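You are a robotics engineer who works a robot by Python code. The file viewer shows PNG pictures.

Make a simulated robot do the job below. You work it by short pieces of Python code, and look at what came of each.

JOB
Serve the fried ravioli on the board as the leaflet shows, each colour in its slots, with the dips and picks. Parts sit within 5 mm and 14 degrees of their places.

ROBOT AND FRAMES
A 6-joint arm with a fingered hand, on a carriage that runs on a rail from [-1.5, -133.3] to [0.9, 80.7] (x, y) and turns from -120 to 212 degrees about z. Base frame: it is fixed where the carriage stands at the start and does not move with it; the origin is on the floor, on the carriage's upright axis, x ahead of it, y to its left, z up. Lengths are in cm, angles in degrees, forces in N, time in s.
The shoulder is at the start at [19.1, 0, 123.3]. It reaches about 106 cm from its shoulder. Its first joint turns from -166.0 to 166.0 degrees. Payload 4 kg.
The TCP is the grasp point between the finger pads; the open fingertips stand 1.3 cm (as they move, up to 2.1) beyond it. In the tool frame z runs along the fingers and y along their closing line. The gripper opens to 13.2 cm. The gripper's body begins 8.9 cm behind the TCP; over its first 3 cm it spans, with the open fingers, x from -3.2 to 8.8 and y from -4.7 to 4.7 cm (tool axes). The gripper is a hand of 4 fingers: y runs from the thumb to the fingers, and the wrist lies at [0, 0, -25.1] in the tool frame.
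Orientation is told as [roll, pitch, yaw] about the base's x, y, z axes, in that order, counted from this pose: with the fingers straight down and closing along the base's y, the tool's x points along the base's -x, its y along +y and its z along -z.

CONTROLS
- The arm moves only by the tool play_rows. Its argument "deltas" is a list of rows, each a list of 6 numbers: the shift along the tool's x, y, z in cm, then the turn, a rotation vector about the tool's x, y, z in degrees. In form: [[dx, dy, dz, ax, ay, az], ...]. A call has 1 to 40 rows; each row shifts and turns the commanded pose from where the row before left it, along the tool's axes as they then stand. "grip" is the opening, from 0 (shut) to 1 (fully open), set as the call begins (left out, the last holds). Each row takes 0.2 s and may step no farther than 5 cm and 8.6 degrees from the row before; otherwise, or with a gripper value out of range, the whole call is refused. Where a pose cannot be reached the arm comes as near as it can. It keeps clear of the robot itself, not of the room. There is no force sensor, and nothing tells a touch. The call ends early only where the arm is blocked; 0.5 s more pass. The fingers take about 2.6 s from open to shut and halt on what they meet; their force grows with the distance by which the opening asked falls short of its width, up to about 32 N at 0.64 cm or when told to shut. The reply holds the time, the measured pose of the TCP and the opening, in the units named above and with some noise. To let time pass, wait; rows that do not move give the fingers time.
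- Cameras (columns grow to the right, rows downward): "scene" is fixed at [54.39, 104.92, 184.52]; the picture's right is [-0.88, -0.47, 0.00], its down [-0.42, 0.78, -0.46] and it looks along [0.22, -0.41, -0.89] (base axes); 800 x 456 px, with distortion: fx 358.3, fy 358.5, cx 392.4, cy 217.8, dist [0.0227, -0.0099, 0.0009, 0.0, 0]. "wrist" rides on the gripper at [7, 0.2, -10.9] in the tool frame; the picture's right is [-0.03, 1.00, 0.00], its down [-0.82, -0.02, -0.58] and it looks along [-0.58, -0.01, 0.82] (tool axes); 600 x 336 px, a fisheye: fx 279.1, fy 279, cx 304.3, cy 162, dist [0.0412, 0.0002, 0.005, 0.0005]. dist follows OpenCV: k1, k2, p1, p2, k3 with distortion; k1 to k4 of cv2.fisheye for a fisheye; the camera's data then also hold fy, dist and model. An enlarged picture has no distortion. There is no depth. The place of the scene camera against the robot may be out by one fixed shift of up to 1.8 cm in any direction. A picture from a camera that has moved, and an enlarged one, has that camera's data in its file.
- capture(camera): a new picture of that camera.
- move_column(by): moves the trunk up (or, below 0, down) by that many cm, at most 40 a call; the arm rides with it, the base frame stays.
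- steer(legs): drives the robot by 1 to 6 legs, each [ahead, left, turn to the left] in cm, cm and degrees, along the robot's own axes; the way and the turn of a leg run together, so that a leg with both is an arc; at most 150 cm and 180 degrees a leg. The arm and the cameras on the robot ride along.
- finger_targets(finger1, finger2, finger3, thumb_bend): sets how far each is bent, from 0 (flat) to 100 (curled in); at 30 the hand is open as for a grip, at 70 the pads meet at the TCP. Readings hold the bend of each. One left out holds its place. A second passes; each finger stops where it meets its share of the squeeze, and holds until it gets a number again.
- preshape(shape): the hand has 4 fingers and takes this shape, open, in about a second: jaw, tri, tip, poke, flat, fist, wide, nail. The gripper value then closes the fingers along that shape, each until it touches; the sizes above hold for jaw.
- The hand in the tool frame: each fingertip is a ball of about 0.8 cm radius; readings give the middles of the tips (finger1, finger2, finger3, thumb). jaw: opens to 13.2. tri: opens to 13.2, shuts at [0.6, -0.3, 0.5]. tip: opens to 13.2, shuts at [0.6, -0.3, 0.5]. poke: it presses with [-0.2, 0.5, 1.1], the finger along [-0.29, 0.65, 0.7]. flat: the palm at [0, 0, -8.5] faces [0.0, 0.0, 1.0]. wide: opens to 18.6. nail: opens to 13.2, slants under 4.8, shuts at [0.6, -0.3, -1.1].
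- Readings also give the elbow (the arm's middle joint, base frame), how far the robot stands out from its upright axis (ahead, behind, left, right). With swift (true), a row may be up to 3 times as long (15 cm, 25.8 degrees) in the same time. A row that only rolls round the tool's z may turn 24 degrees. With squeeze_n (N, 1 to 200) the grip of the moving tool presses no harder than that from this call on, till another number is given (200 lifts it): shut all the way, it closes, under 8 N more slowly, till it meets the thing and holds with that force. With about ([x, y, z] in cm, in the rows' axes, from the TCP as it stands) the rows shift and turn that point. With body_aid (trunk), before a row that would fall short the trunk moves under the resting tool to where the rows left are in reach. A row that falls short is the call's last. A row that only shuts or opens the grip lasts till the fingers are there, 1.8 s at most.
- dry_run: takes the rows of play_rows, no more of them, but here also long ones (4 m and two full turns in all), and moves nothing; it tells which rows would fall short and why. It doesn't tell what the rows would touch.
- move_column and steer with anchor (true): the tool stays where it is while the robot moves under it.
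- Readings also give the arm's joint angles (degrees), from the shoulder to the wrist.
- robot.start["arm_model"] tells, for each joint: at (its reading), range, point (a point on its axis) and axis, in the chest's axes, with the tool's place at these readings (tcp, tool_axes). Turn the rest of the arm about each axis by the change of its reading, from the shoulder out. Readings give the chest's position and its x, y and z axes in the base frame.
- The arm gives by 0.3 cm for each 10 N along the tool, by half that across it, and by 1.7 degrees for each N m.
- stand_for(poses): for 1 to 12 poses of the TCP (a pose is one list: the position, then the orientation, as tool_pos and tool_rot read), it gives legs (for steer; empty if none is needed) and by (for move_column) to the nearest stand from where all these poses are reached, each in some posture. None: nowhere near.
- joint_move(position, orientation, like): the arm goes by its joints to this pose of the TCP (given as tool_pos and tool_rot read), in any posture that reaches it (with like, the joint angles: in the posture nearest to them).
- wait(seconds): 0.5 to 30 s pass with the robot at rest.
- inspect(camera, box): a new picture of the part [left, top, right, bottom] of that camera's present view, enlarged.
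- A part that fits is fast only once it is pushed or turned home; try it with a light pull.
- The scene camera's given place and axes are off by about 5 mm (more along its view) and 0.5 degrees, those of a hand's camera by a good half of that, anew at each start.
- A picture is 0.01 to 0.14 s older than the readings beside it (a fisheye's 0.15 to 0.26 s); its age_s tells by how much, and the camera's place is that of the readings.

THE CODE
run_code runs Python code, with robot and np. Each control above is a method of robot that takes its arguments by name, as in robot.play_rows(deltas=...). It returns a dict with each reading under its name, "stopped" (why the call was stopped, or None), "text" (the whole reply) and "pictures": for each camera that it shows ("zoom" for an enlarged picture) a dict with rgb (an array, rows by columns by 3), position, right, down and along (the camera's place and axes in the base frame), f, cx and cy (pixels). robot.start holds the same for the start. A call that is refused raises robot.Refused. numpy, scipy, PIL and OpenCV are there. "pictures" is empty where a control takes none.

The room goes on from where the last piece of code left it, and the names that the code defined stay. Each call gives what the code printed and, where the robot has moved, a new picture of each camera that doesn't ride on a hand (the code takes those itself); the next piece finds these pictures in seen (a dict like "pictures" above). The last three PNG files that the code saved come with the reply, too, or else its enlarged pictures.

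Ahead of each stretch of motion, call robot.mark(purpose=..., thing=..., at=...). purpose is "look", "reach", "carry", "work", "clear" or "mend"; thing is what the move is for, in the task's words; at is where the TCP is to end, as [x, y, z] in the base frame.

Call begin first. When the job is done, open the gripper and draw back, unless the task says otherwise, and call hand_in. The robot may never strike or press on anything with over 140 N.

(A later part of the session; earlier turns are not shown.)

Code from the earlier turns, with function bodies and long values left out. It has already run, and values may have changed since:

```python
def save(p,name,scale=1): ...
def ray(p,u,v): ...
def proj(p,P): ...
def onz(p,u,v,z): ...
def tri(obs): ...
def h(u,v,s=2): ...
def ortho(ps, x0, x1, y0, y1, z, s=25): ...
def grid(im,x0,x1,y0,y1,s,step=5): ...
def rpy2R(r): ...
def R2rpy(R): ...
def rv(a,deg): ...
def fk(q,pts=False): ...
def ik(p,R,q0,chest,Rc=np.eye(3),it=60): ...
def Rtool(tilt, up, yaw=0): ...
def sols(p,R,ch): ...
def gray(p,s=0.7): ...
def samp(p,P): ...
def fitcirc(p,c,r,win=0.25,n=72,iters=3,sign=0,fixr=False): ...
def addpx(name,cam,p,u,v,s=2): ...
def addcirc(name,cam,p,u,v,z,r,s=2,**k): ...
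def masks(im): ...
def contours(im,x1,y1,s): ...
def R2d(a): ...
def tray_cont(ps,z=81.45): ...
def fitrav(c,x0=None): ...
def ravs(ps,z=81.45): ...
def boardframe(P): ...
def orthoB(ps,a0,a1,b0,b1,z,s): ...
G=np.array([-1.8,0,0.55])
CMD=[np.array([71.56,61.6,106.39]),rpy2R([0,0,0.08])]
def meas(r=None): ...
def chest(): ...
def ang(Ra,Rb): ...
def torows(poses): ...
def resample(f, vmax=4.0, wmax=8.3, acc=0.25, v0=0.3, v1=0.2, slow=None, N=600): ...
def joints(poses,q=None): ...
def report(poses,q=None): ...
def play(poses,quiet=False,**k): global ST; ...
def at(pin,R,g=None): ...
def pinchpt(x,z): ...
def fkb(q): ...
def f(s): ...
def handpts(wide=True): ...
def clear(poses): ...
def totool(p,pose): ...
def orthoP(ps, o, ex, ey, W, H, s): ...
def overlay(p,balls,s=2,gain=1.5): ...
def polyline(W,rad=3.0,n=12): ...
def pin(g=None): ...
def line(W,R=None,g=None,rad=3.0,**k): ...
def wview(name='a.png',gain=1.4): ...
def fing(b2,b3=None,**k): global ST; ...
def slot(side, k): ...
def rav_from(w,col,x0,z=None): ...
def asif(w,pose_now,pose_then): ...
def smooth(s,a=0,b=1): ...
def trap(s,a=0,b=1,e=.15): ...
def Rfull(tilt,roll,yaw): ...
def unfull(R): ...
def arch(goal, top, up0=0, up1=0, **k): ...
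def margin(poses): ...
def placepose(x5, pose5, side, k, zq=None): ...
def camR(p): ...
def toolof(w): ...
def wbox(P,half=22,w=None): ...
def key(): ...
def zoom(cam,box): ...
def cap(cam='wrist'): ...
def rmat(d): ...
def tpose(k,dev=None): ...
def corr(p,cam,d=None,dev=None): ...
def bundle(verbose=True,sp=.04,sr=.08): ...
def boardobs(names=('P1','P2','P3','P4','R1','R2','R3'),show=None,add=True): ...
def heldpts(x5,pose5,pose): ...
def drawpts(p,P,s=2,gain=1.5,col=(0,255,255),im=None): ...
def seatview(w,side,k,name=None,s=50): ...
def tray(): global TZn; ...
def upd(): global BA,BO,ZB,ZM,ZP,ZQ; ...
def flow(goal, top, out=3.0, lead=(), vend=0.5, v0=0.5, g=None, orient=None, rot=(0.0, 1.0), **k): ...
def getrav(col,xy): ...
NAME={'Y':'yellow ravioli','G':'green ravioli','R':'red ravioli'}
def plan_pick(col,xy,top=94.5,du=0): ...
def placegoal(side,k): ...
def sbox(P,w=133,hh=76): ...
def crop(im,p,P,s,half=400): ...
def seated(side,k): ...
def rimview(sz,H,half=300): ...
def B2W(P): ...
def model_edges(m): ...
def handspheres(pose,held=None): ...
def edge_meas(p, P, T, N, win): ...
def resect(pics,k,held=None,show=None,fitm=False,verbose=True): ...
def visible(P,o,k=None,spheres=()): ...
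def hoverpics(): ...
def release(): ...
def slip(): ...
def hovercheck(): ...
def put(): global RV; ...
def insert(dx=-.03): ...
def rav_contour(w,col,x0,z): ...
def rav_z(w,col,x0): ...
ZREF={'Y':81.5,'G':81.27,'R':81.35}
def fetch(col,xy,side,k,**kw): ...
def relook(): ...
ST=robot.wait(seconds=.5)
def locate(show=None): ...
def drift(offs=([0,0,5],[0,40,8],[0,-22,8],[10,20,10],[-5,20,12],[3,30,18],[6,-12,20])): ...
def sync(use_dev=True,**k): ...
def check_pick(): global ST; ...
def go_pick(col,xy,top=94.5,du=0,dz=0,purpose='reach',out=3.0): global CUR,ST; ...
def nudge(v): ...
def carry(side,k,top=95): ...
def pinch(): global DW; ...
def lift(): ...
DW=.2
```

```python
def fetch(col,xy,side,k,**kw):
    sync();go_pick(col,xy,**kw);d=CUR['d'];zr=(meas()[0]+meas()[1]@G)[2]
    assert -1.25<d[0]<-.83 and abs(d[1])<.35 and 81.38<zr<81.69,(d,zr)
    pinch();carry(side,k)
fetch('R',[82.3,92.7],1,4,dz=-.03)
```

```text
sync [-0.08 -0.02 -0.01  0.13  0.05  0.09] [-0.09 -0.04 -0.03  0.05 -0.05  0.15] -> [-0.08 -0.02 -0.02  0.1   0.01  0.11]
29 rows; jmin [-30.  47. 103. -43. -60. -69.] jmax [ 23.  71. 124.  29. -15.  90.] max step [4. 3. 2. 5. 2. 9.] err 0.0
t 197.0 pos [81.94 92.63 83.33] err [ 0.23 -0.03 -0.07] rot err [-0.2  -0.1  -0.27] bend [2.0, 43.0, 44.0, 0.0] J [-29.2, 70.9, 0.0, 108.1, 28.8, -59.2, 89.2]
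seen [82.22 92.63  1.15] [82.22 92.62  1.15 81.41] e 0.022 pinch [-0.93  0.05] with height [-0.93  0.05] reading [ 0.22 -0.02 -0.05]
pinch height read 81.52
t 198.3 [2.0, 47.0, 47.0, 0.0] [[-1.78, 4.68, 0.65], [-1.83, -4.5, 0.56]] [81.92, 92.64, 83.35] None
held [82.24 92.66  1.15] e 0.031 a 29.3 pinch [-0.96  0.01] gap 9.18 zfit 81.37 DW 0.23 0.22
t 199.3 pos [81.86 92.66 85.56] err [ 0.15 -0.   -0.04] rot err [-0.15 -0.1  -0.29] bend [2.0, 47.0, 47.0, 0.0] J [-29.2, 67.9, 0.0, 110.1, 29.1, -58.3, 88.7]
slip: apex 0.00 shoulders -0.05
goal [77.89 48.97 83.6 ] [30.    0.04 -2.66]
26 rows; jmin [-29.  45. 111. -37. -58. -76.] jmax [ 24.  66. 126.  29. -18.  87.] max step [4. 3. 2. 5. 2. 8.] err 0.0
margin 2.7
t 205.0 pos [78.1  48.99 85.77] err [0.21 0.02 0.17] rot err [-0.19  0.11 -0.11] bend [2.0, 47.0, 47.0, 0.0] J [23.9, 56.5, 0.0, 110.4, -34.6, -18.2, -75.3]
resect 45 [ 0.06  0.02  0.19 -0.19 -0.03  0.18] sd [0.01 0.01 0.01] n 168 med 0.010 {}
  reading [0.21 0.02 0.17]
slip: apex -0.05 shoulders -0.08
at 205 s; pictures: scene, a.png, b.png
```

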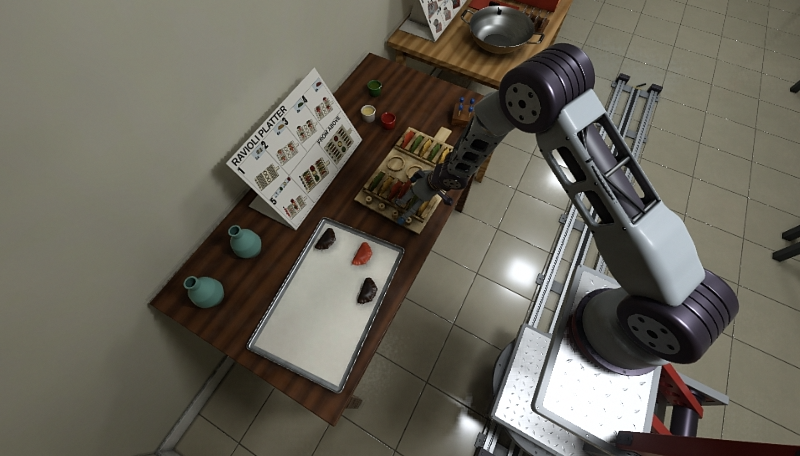

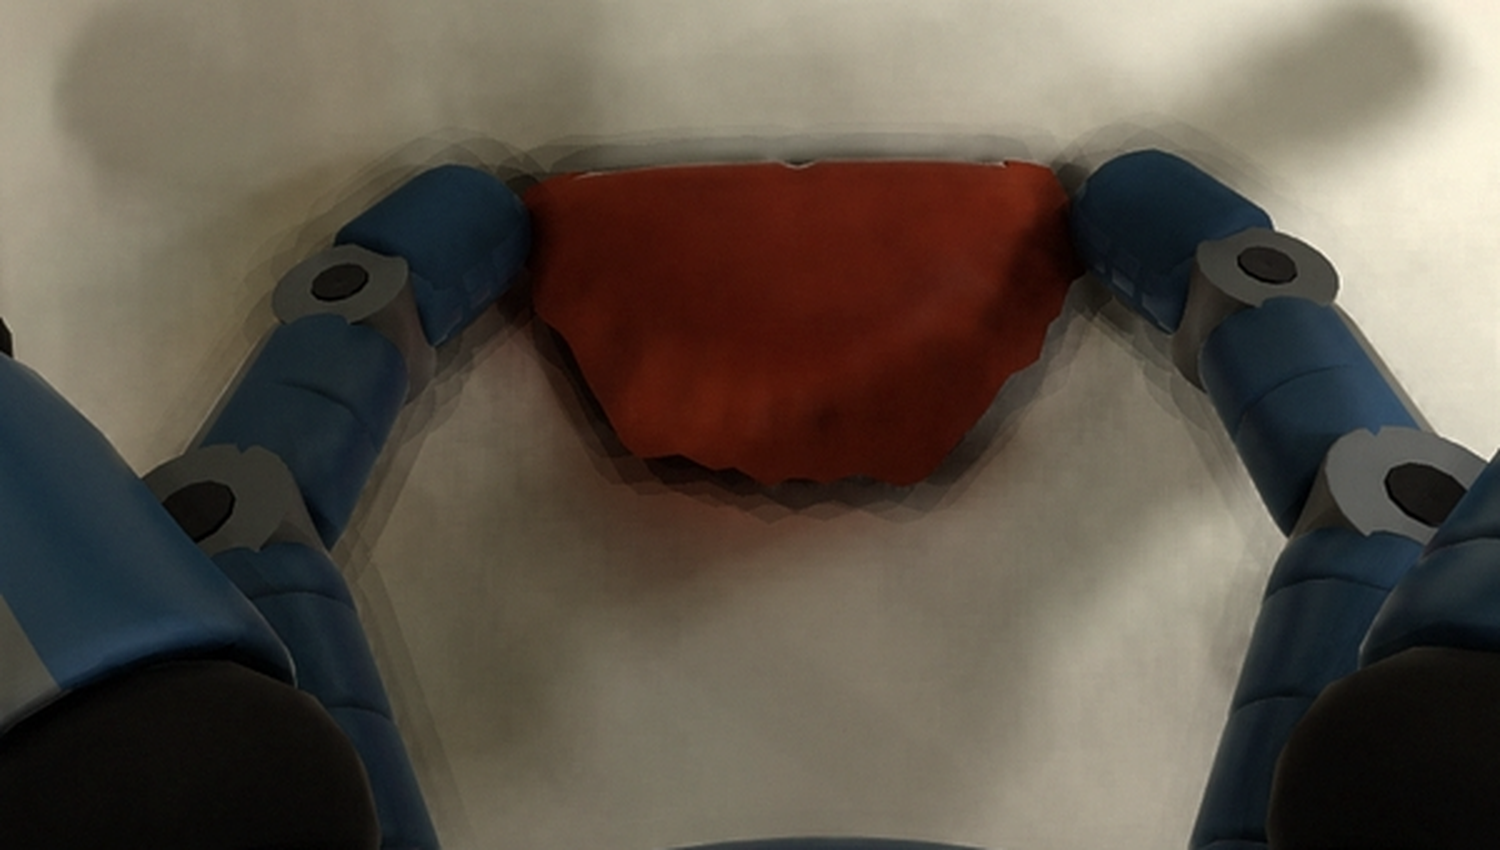

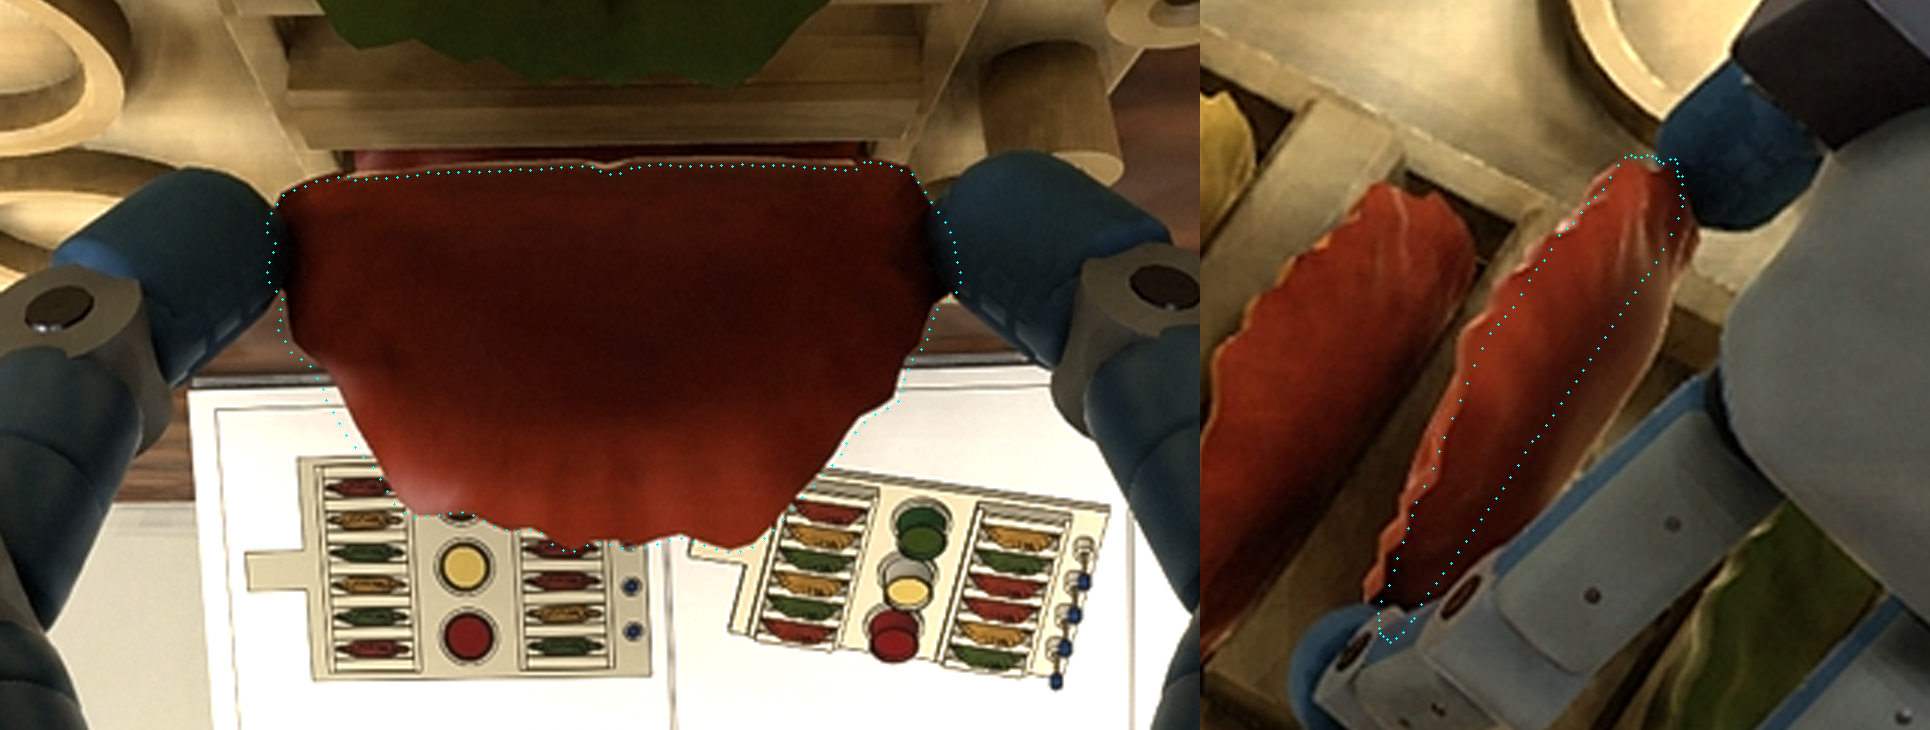

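```python
put()
```

```text
shift [-0.09 -0.01 -2.12]
t 206.4 pos [77.92 49.06 83.55] err [0.12 0.1  0.07] rot err [-0.1   0.1  -0.06] bend [2.0, 47.0, 47.0, 0.0] J [24.0, 59.4, 0.0, 109.3, -31.8, -19.6, -78.3]
resect 46 [ 0.02  0.09  0.02 -0.17  0.2   0.03] sd [0.01 0.01 0.01] n 127 med 0.009 {}
  reading [0.12 0.1  0.07]
  off the aim [-0.07  0.07 -0.09]
slip: apex -0.05 shoulders -0.08
t 207.4 [2.0, 44.0, 44.0, 0.0] [[-1.81, 5.13, 0.62], [-1.8, -5.11, 0.55]] [77.92, 49.06, 83.57] None
resect 46 [ 0.01  0.06  0.04 -0.24  0.17  0.01] sd [0.01 0.01 0.01] n 129 med 0.010 {}
moved on release [-0.02 -0.03  0.02]
R [83.95 73.05  3.49] 29.2 0.013
at 207 s; pictures: scene, a.png
```

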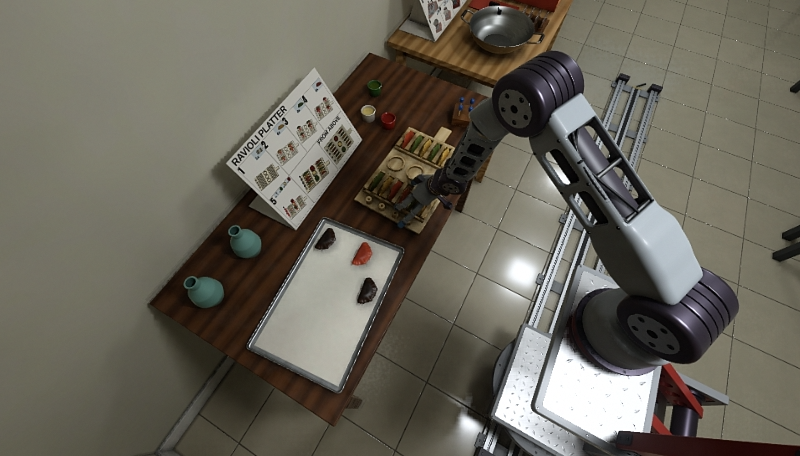

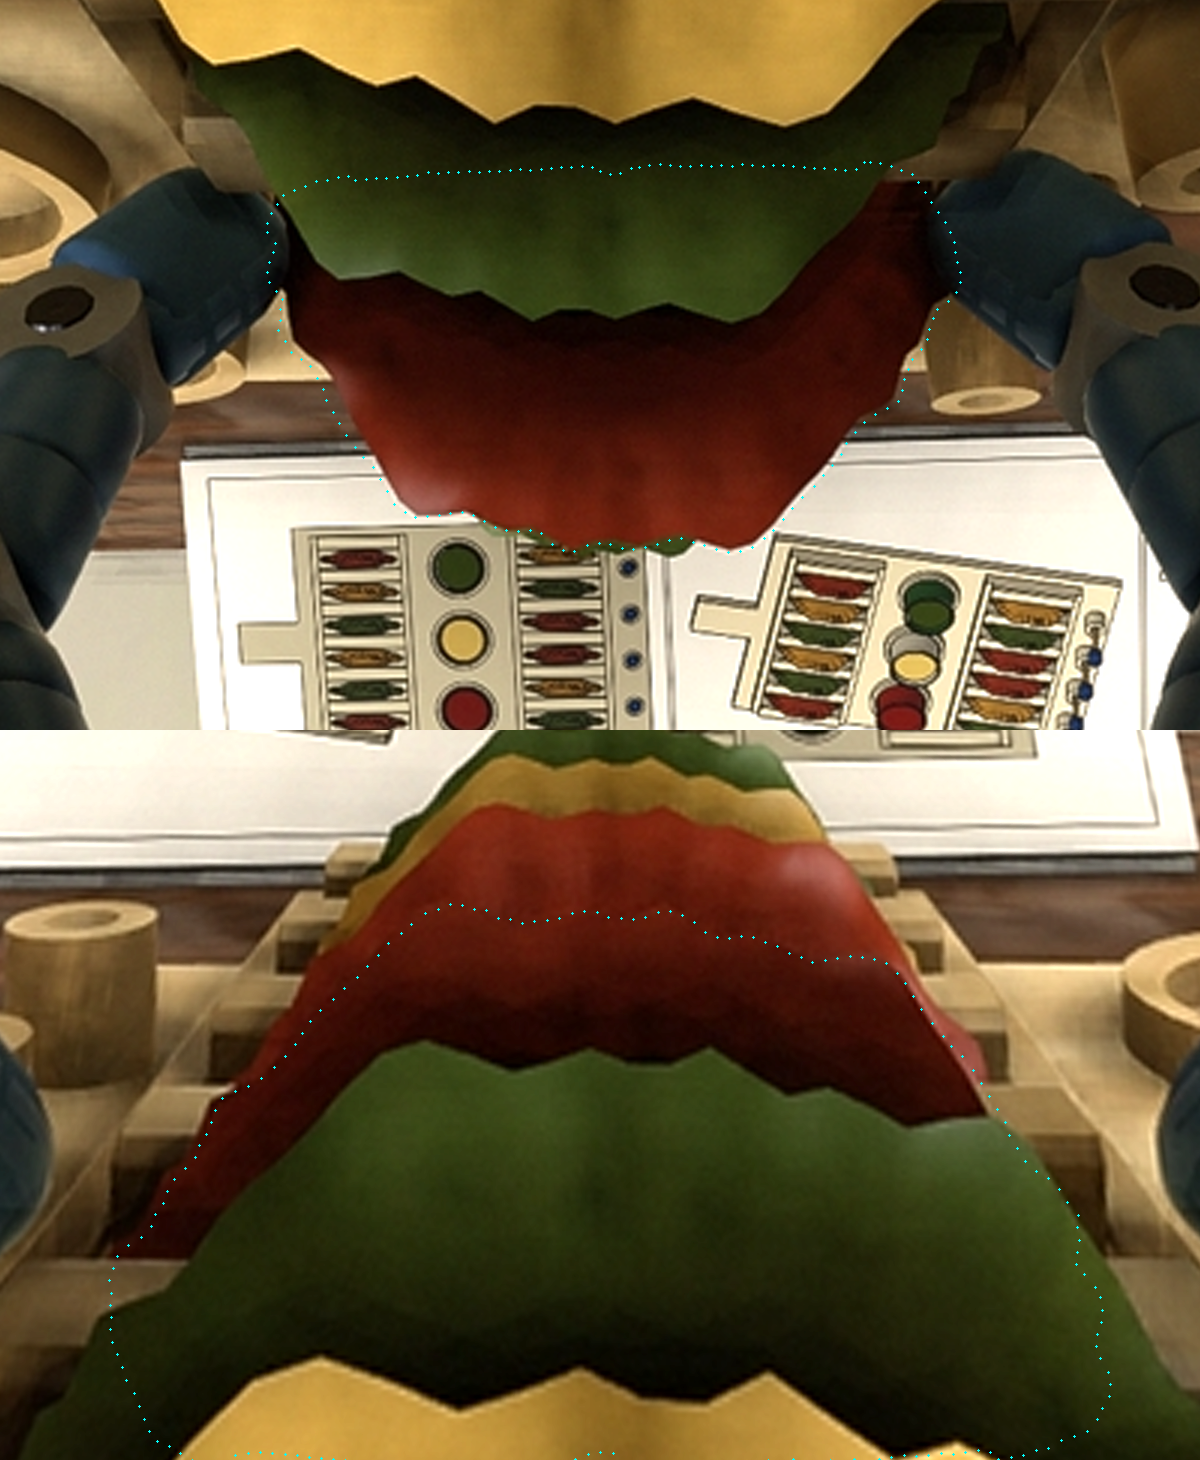

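```python
fetch('R',[84,73],-1,6,dz=-.03)
```

```text
sync [-0.01 -0.01  0.03 -0.04  0.08  0.02] [ 0.01  0.06  0.04 -0.24  0.17  0.01] -> [-0.    0.02  0.03 -0.12  0.11  0.01]
29 rows; jmin [ -2.  47. 110. -36. -67. -78.] jmax [ 24.  70. 125.  -1. -18.  90.] max step [2. 4. 2. 3. 3. 8.] err 0.0
t 213.8 pos [83.47 73.13 83.28] err [ 0.15  0.12 -0.12] rot err [ 0.11 -0.09 -0.02] bend [2.0, 44.0, 44.0, 0.0] J [-2.4, 70.5, 0.0, 114.6, -1.0, -65.1, 90.0]
seen [83.77 72.96  3.6 ] [83.74 72.96  3.6  81.5 ] e 0.020 pinch [-0.87  0.08] with height [-0.84  0.08] reading [ 0.15  0.12 -0.12]
pinch height read 81.45
t 215.2 [2.0, 47.0, 47.0, 0.0] [[-1.81, 4.62, 0.61], [-1.8, -4.6, 0.6]] [83.47, 73.13, 83.28] None
held [83.79 73.07  3.99] e 0.031 a 28.8 pinch [-0.89 -0.03] gap 9.22 zfit 81.45 DW 0.15 0.15
t 216.2 pos [83.37 72.93 85.38] err [ 0.05 -0.08 -0.22] rot err [ 0.11 -0.09 -0.02] bend [2.0, 47.0, 47.0, 0.0] J [-2.3, 67.6, 0.0, 116.8, -1.1, -64.4, 90.0]
slip: apex 0.00 shoulders -0.05
goal [69.8  28.47 83.6 ] [30.    1.   -1.83]
25 rows; jmin [ -2.  46. 100. -89. -63. -45.] jmax [ 48.  65. 126.  -1. -21.  88.] max step [4. 3. 3. 7. 3. 8.] err 0.0
margin 3.9
t 221.6 pos [70.06 28.38 85.54] err [ 0.26 -0.09 -0.06] rot err [ 0.21  0.19 -0.21] bend [2.0, 47.0, 47.0, 0.0] J [47.6, 59.9, 0.0, 99.3, -87.0, -20.9, -43.4]
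resect 49 [ 0.28 -0.02 -0.07  0.12 -0.16 -0.14] sd [0.03 0.02 0.03] n 77 med 0.010 {}
  reading [ 0.26 -0.09 -0.06]
slip: apex -0.03 shoulders -0.08
at 222 s; pictures: scene, a.png, b.png
```

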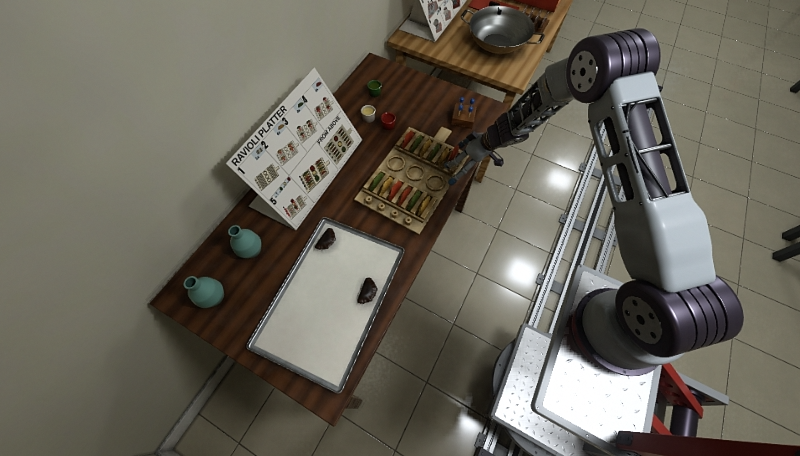

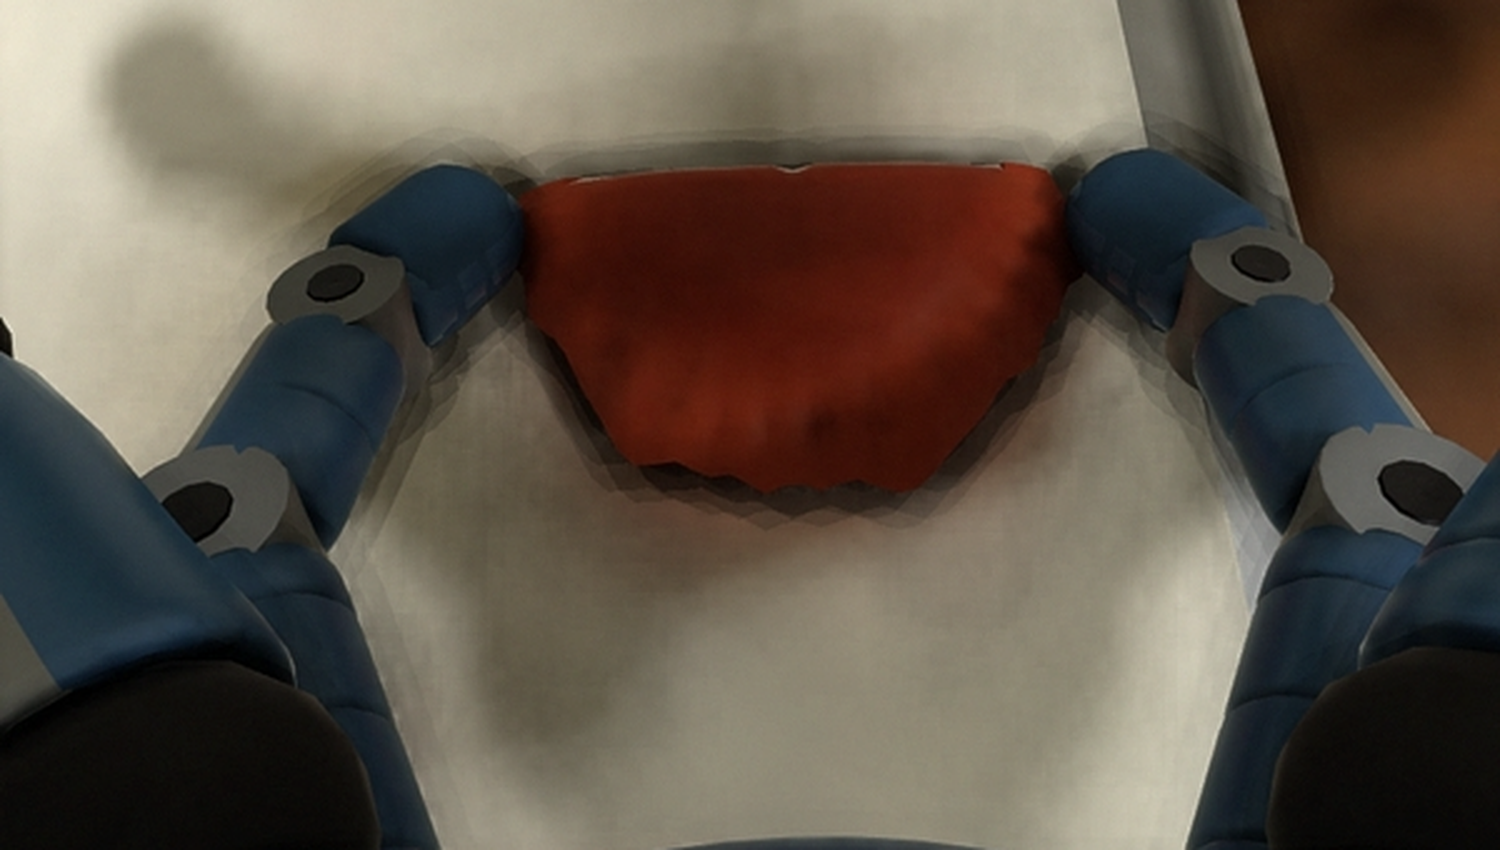

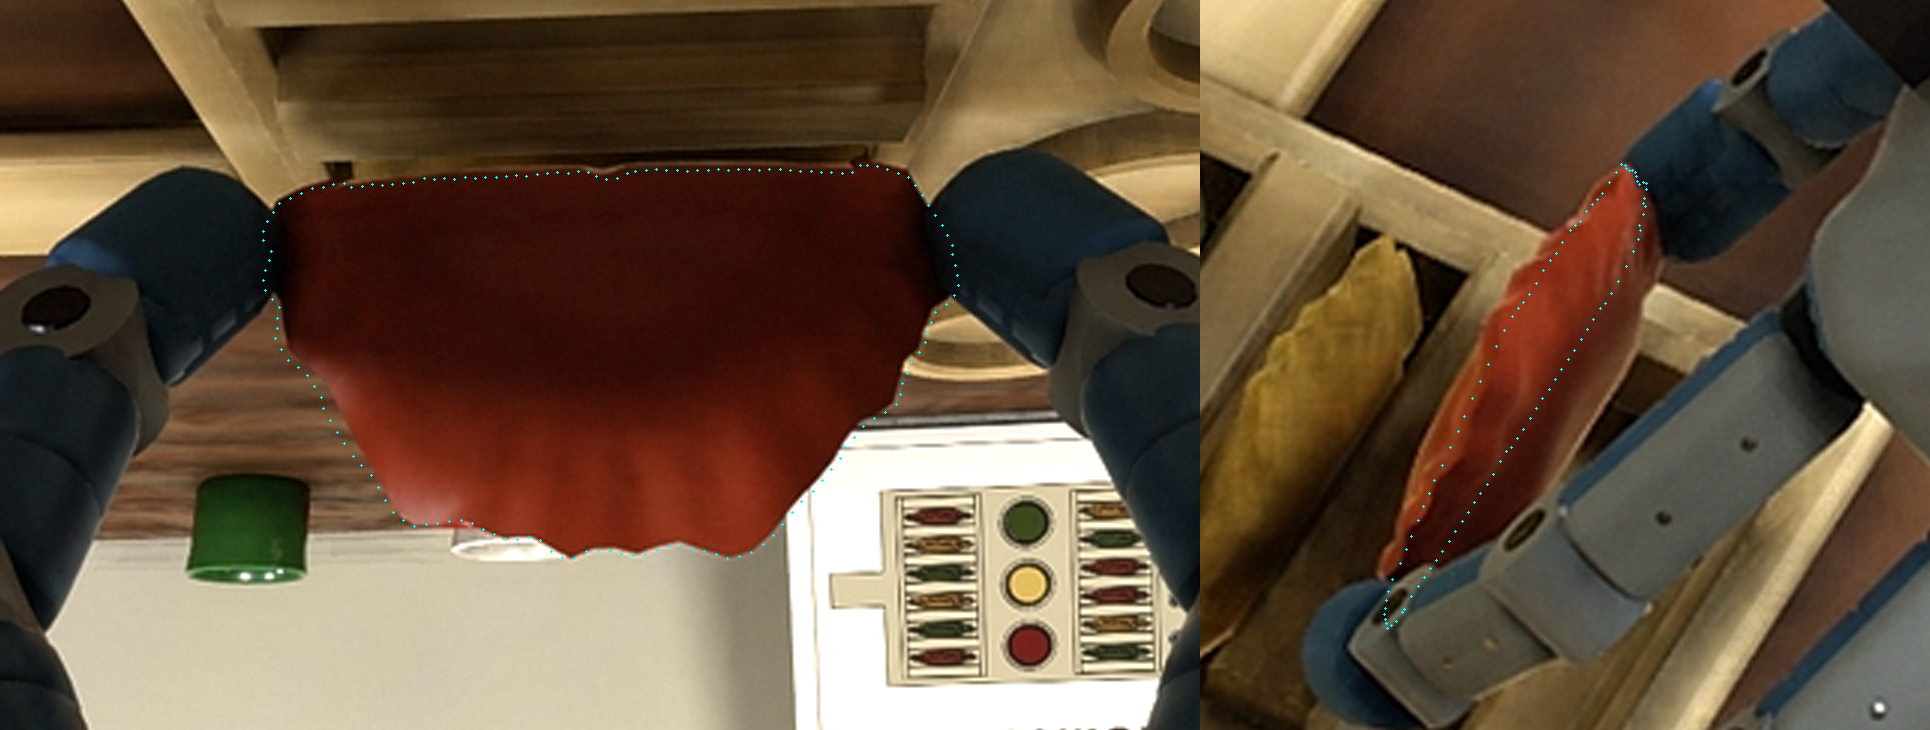

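```python
from PIL import Image
im=Image.open('b.png'); print(im.size)
im.crop((1300,120,1750,680)).resize((1125,1400),Image.LANCZOS).save('c.png')
print(DW)
```

```text
(1930, 730)
0.14578072472489623
at 222 s; pictures: c.png
```

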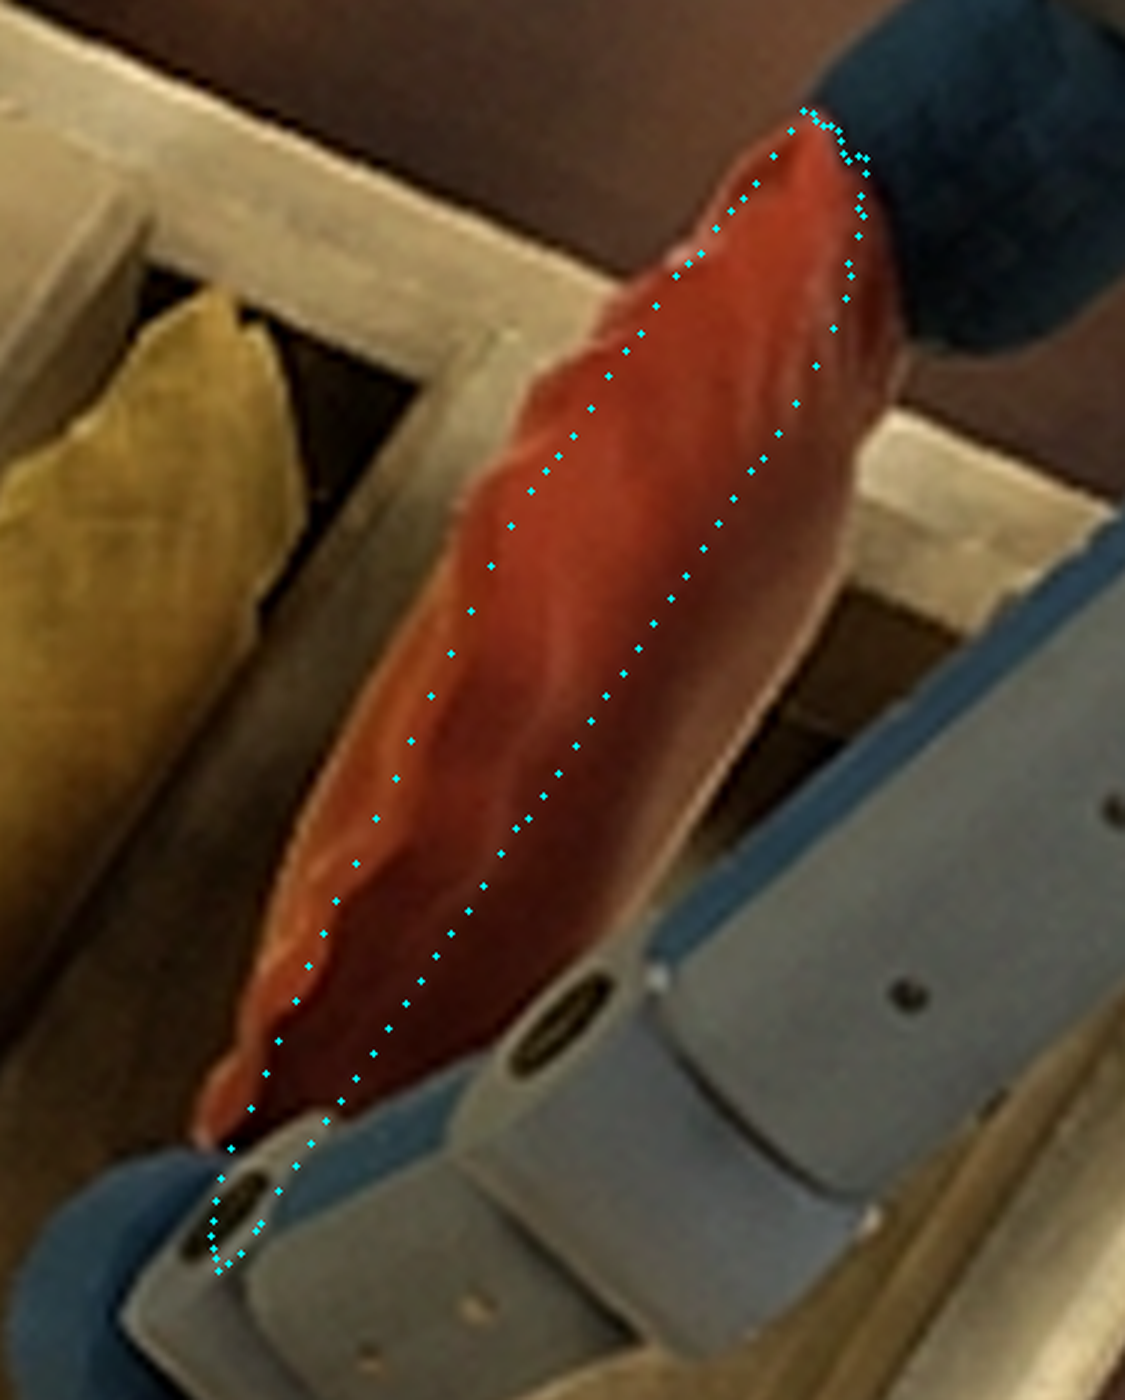

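```python
put()
```

```text
shift [-0.31  0.01 -1.96]
t 222.9 pos [69.66 28.46 83.5 ] err [ 0.17 -0.02 -0.14] rot err [ 0.19 -0.01  0.09] bend [2.0, 47.0, 47.0, 0.0] J [47.9, 62.2, 0.0, 98.6, -83.7, -21.3, -47.7]
resect 50 [ 0.31  0.08  0.07  0.15 -0.13  0.31] sd [0.04 0.02 0.02] n 53 med 0.012 {}
  reading [ 0.17 -0.02 -0.14]
  off the aim [-0.1   0.07 -0.03]
slip: apex -0.03 shoulders -0.08
t 223.8 [2.0, 44.0, 44.0, 0.0] [[-1.8, 5.09, 0.53], [-1.84, -5.2, 0.43]] [69.66, 28.46, 83.53] None
resect 50 [ 0.2   0.09 -0.15  0.17 -0.01  0.23] sd [0.04 0.02 0.02] n 61 med 0.011 {}
moved on release [-0.    0.03 -0.09]
at 224 s; pictures: scene, a.png
```

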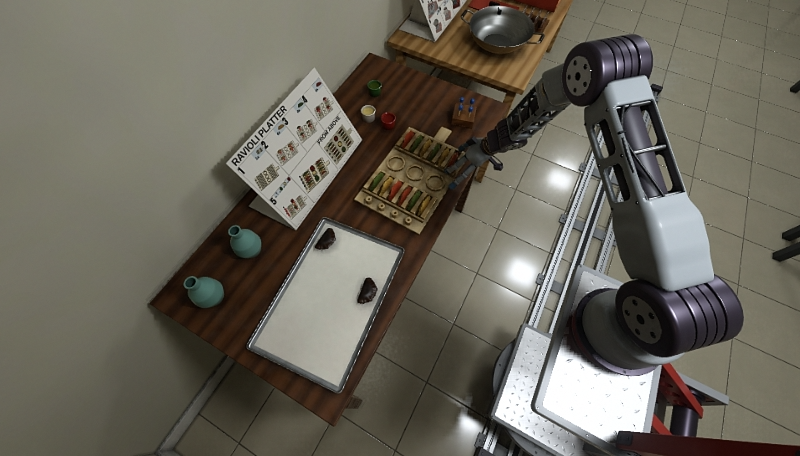

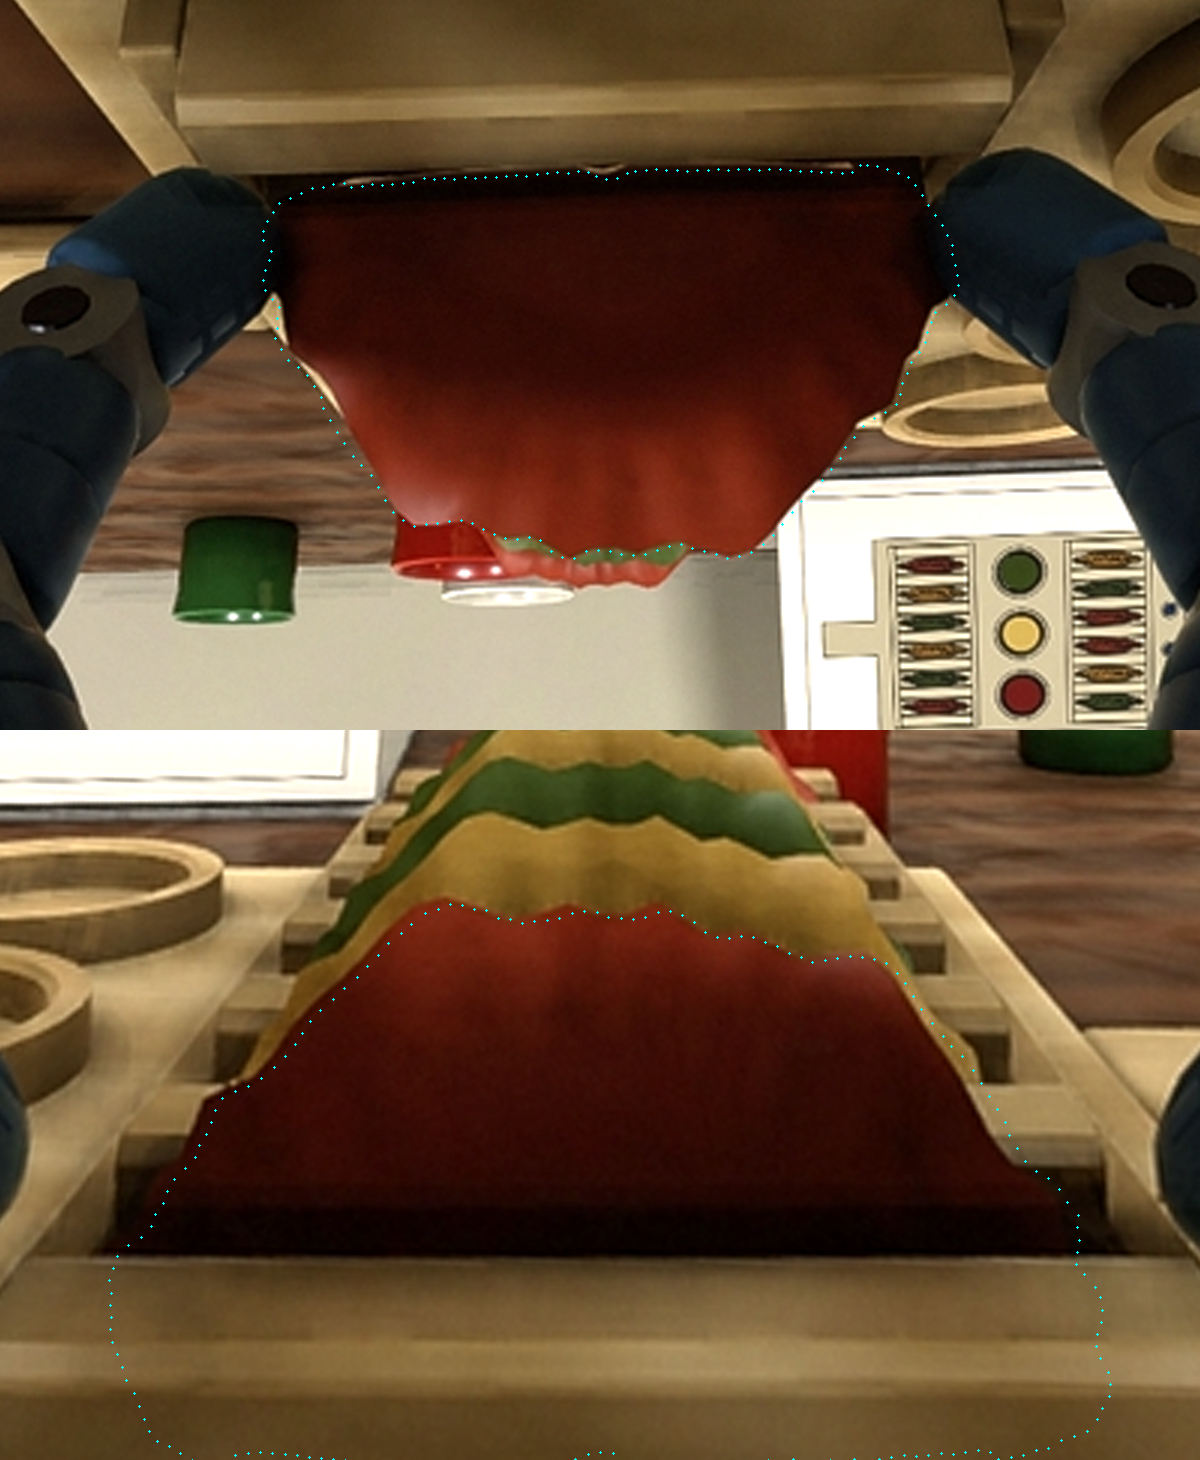

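```python
import inspect as _i
print(robot.start['arm_model'])
zk=zoom('scene',sbox([77,6,85],90,60));zd=zoom('scene',[345,66,415,140]);
print(zk['rgb'].shape,zd['rgb'].shape)
Image.fromarray(np.clip(zk['rgb']*1.6,0,255).astype(np.uint8)).resize((zk['rgb'].shape[1]*2,zk['rgb'].shape[0]*2),Image.LANCZOS).save('a.png')
Image.fromarray(np.clip(zd['rgb']*1.6,0,255).astype(np.uint8)).resize((zd['rgb'].shape[1]*2,zd['rgb'].shape[0]*2),Image.LANCZOS).save('b.png')
w=cap();Image.fromarray(np.clip(w['rgb']*1.5,0,255).astype(np.uint8)).resize((1800,1008),Image.LANCZOS).save('c.png')
```

```text
{'at': [9.2, 30.86, 0.0, 109.09, 0.0, 40.05, -99.2], 'range': [[-164.0, 164.0], [-84.0, 118.0], [0.0, 0.0], [2.0, 147.0], [-164.0, 164.0], [-115.0, 115.0], [-172.0, 172.0]], 'point': [[0.0, 0.0, -16.25], [0.0, 0.0, 0.0], [6.44, -1.04, 10.92], [24.87, -4.03, 34.34], [35.53, -5.76, 27.71], [51.77, -8.39, 8.13], [51.77, -8.39, 1.13]], 'axis': [[0.0, 0.0, -1.0], [0.1599, 0.9871, 0.0], [0.0, 0.0, 0.0], [0.1599, 0.9871, 0.0], [0.6352, -0.1029, -0.7655], [0.1598, 0.9871, -0.0001], [-0.0001, 0.0, -1.0]], 'slides': [False, False, False, False, False, False, False], 'tcp': [51.77, -8.39, -17.0], 'tool_axes': [[-1.0, -0.0001, 0.0001], [-0.0001, 1.0, 0.0], [-0.0001, 0.0, -1.0]]}
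(454, 800, 3) (454, 800, 3)
at 224 s; pictures: a.png, b.png, c.png
```

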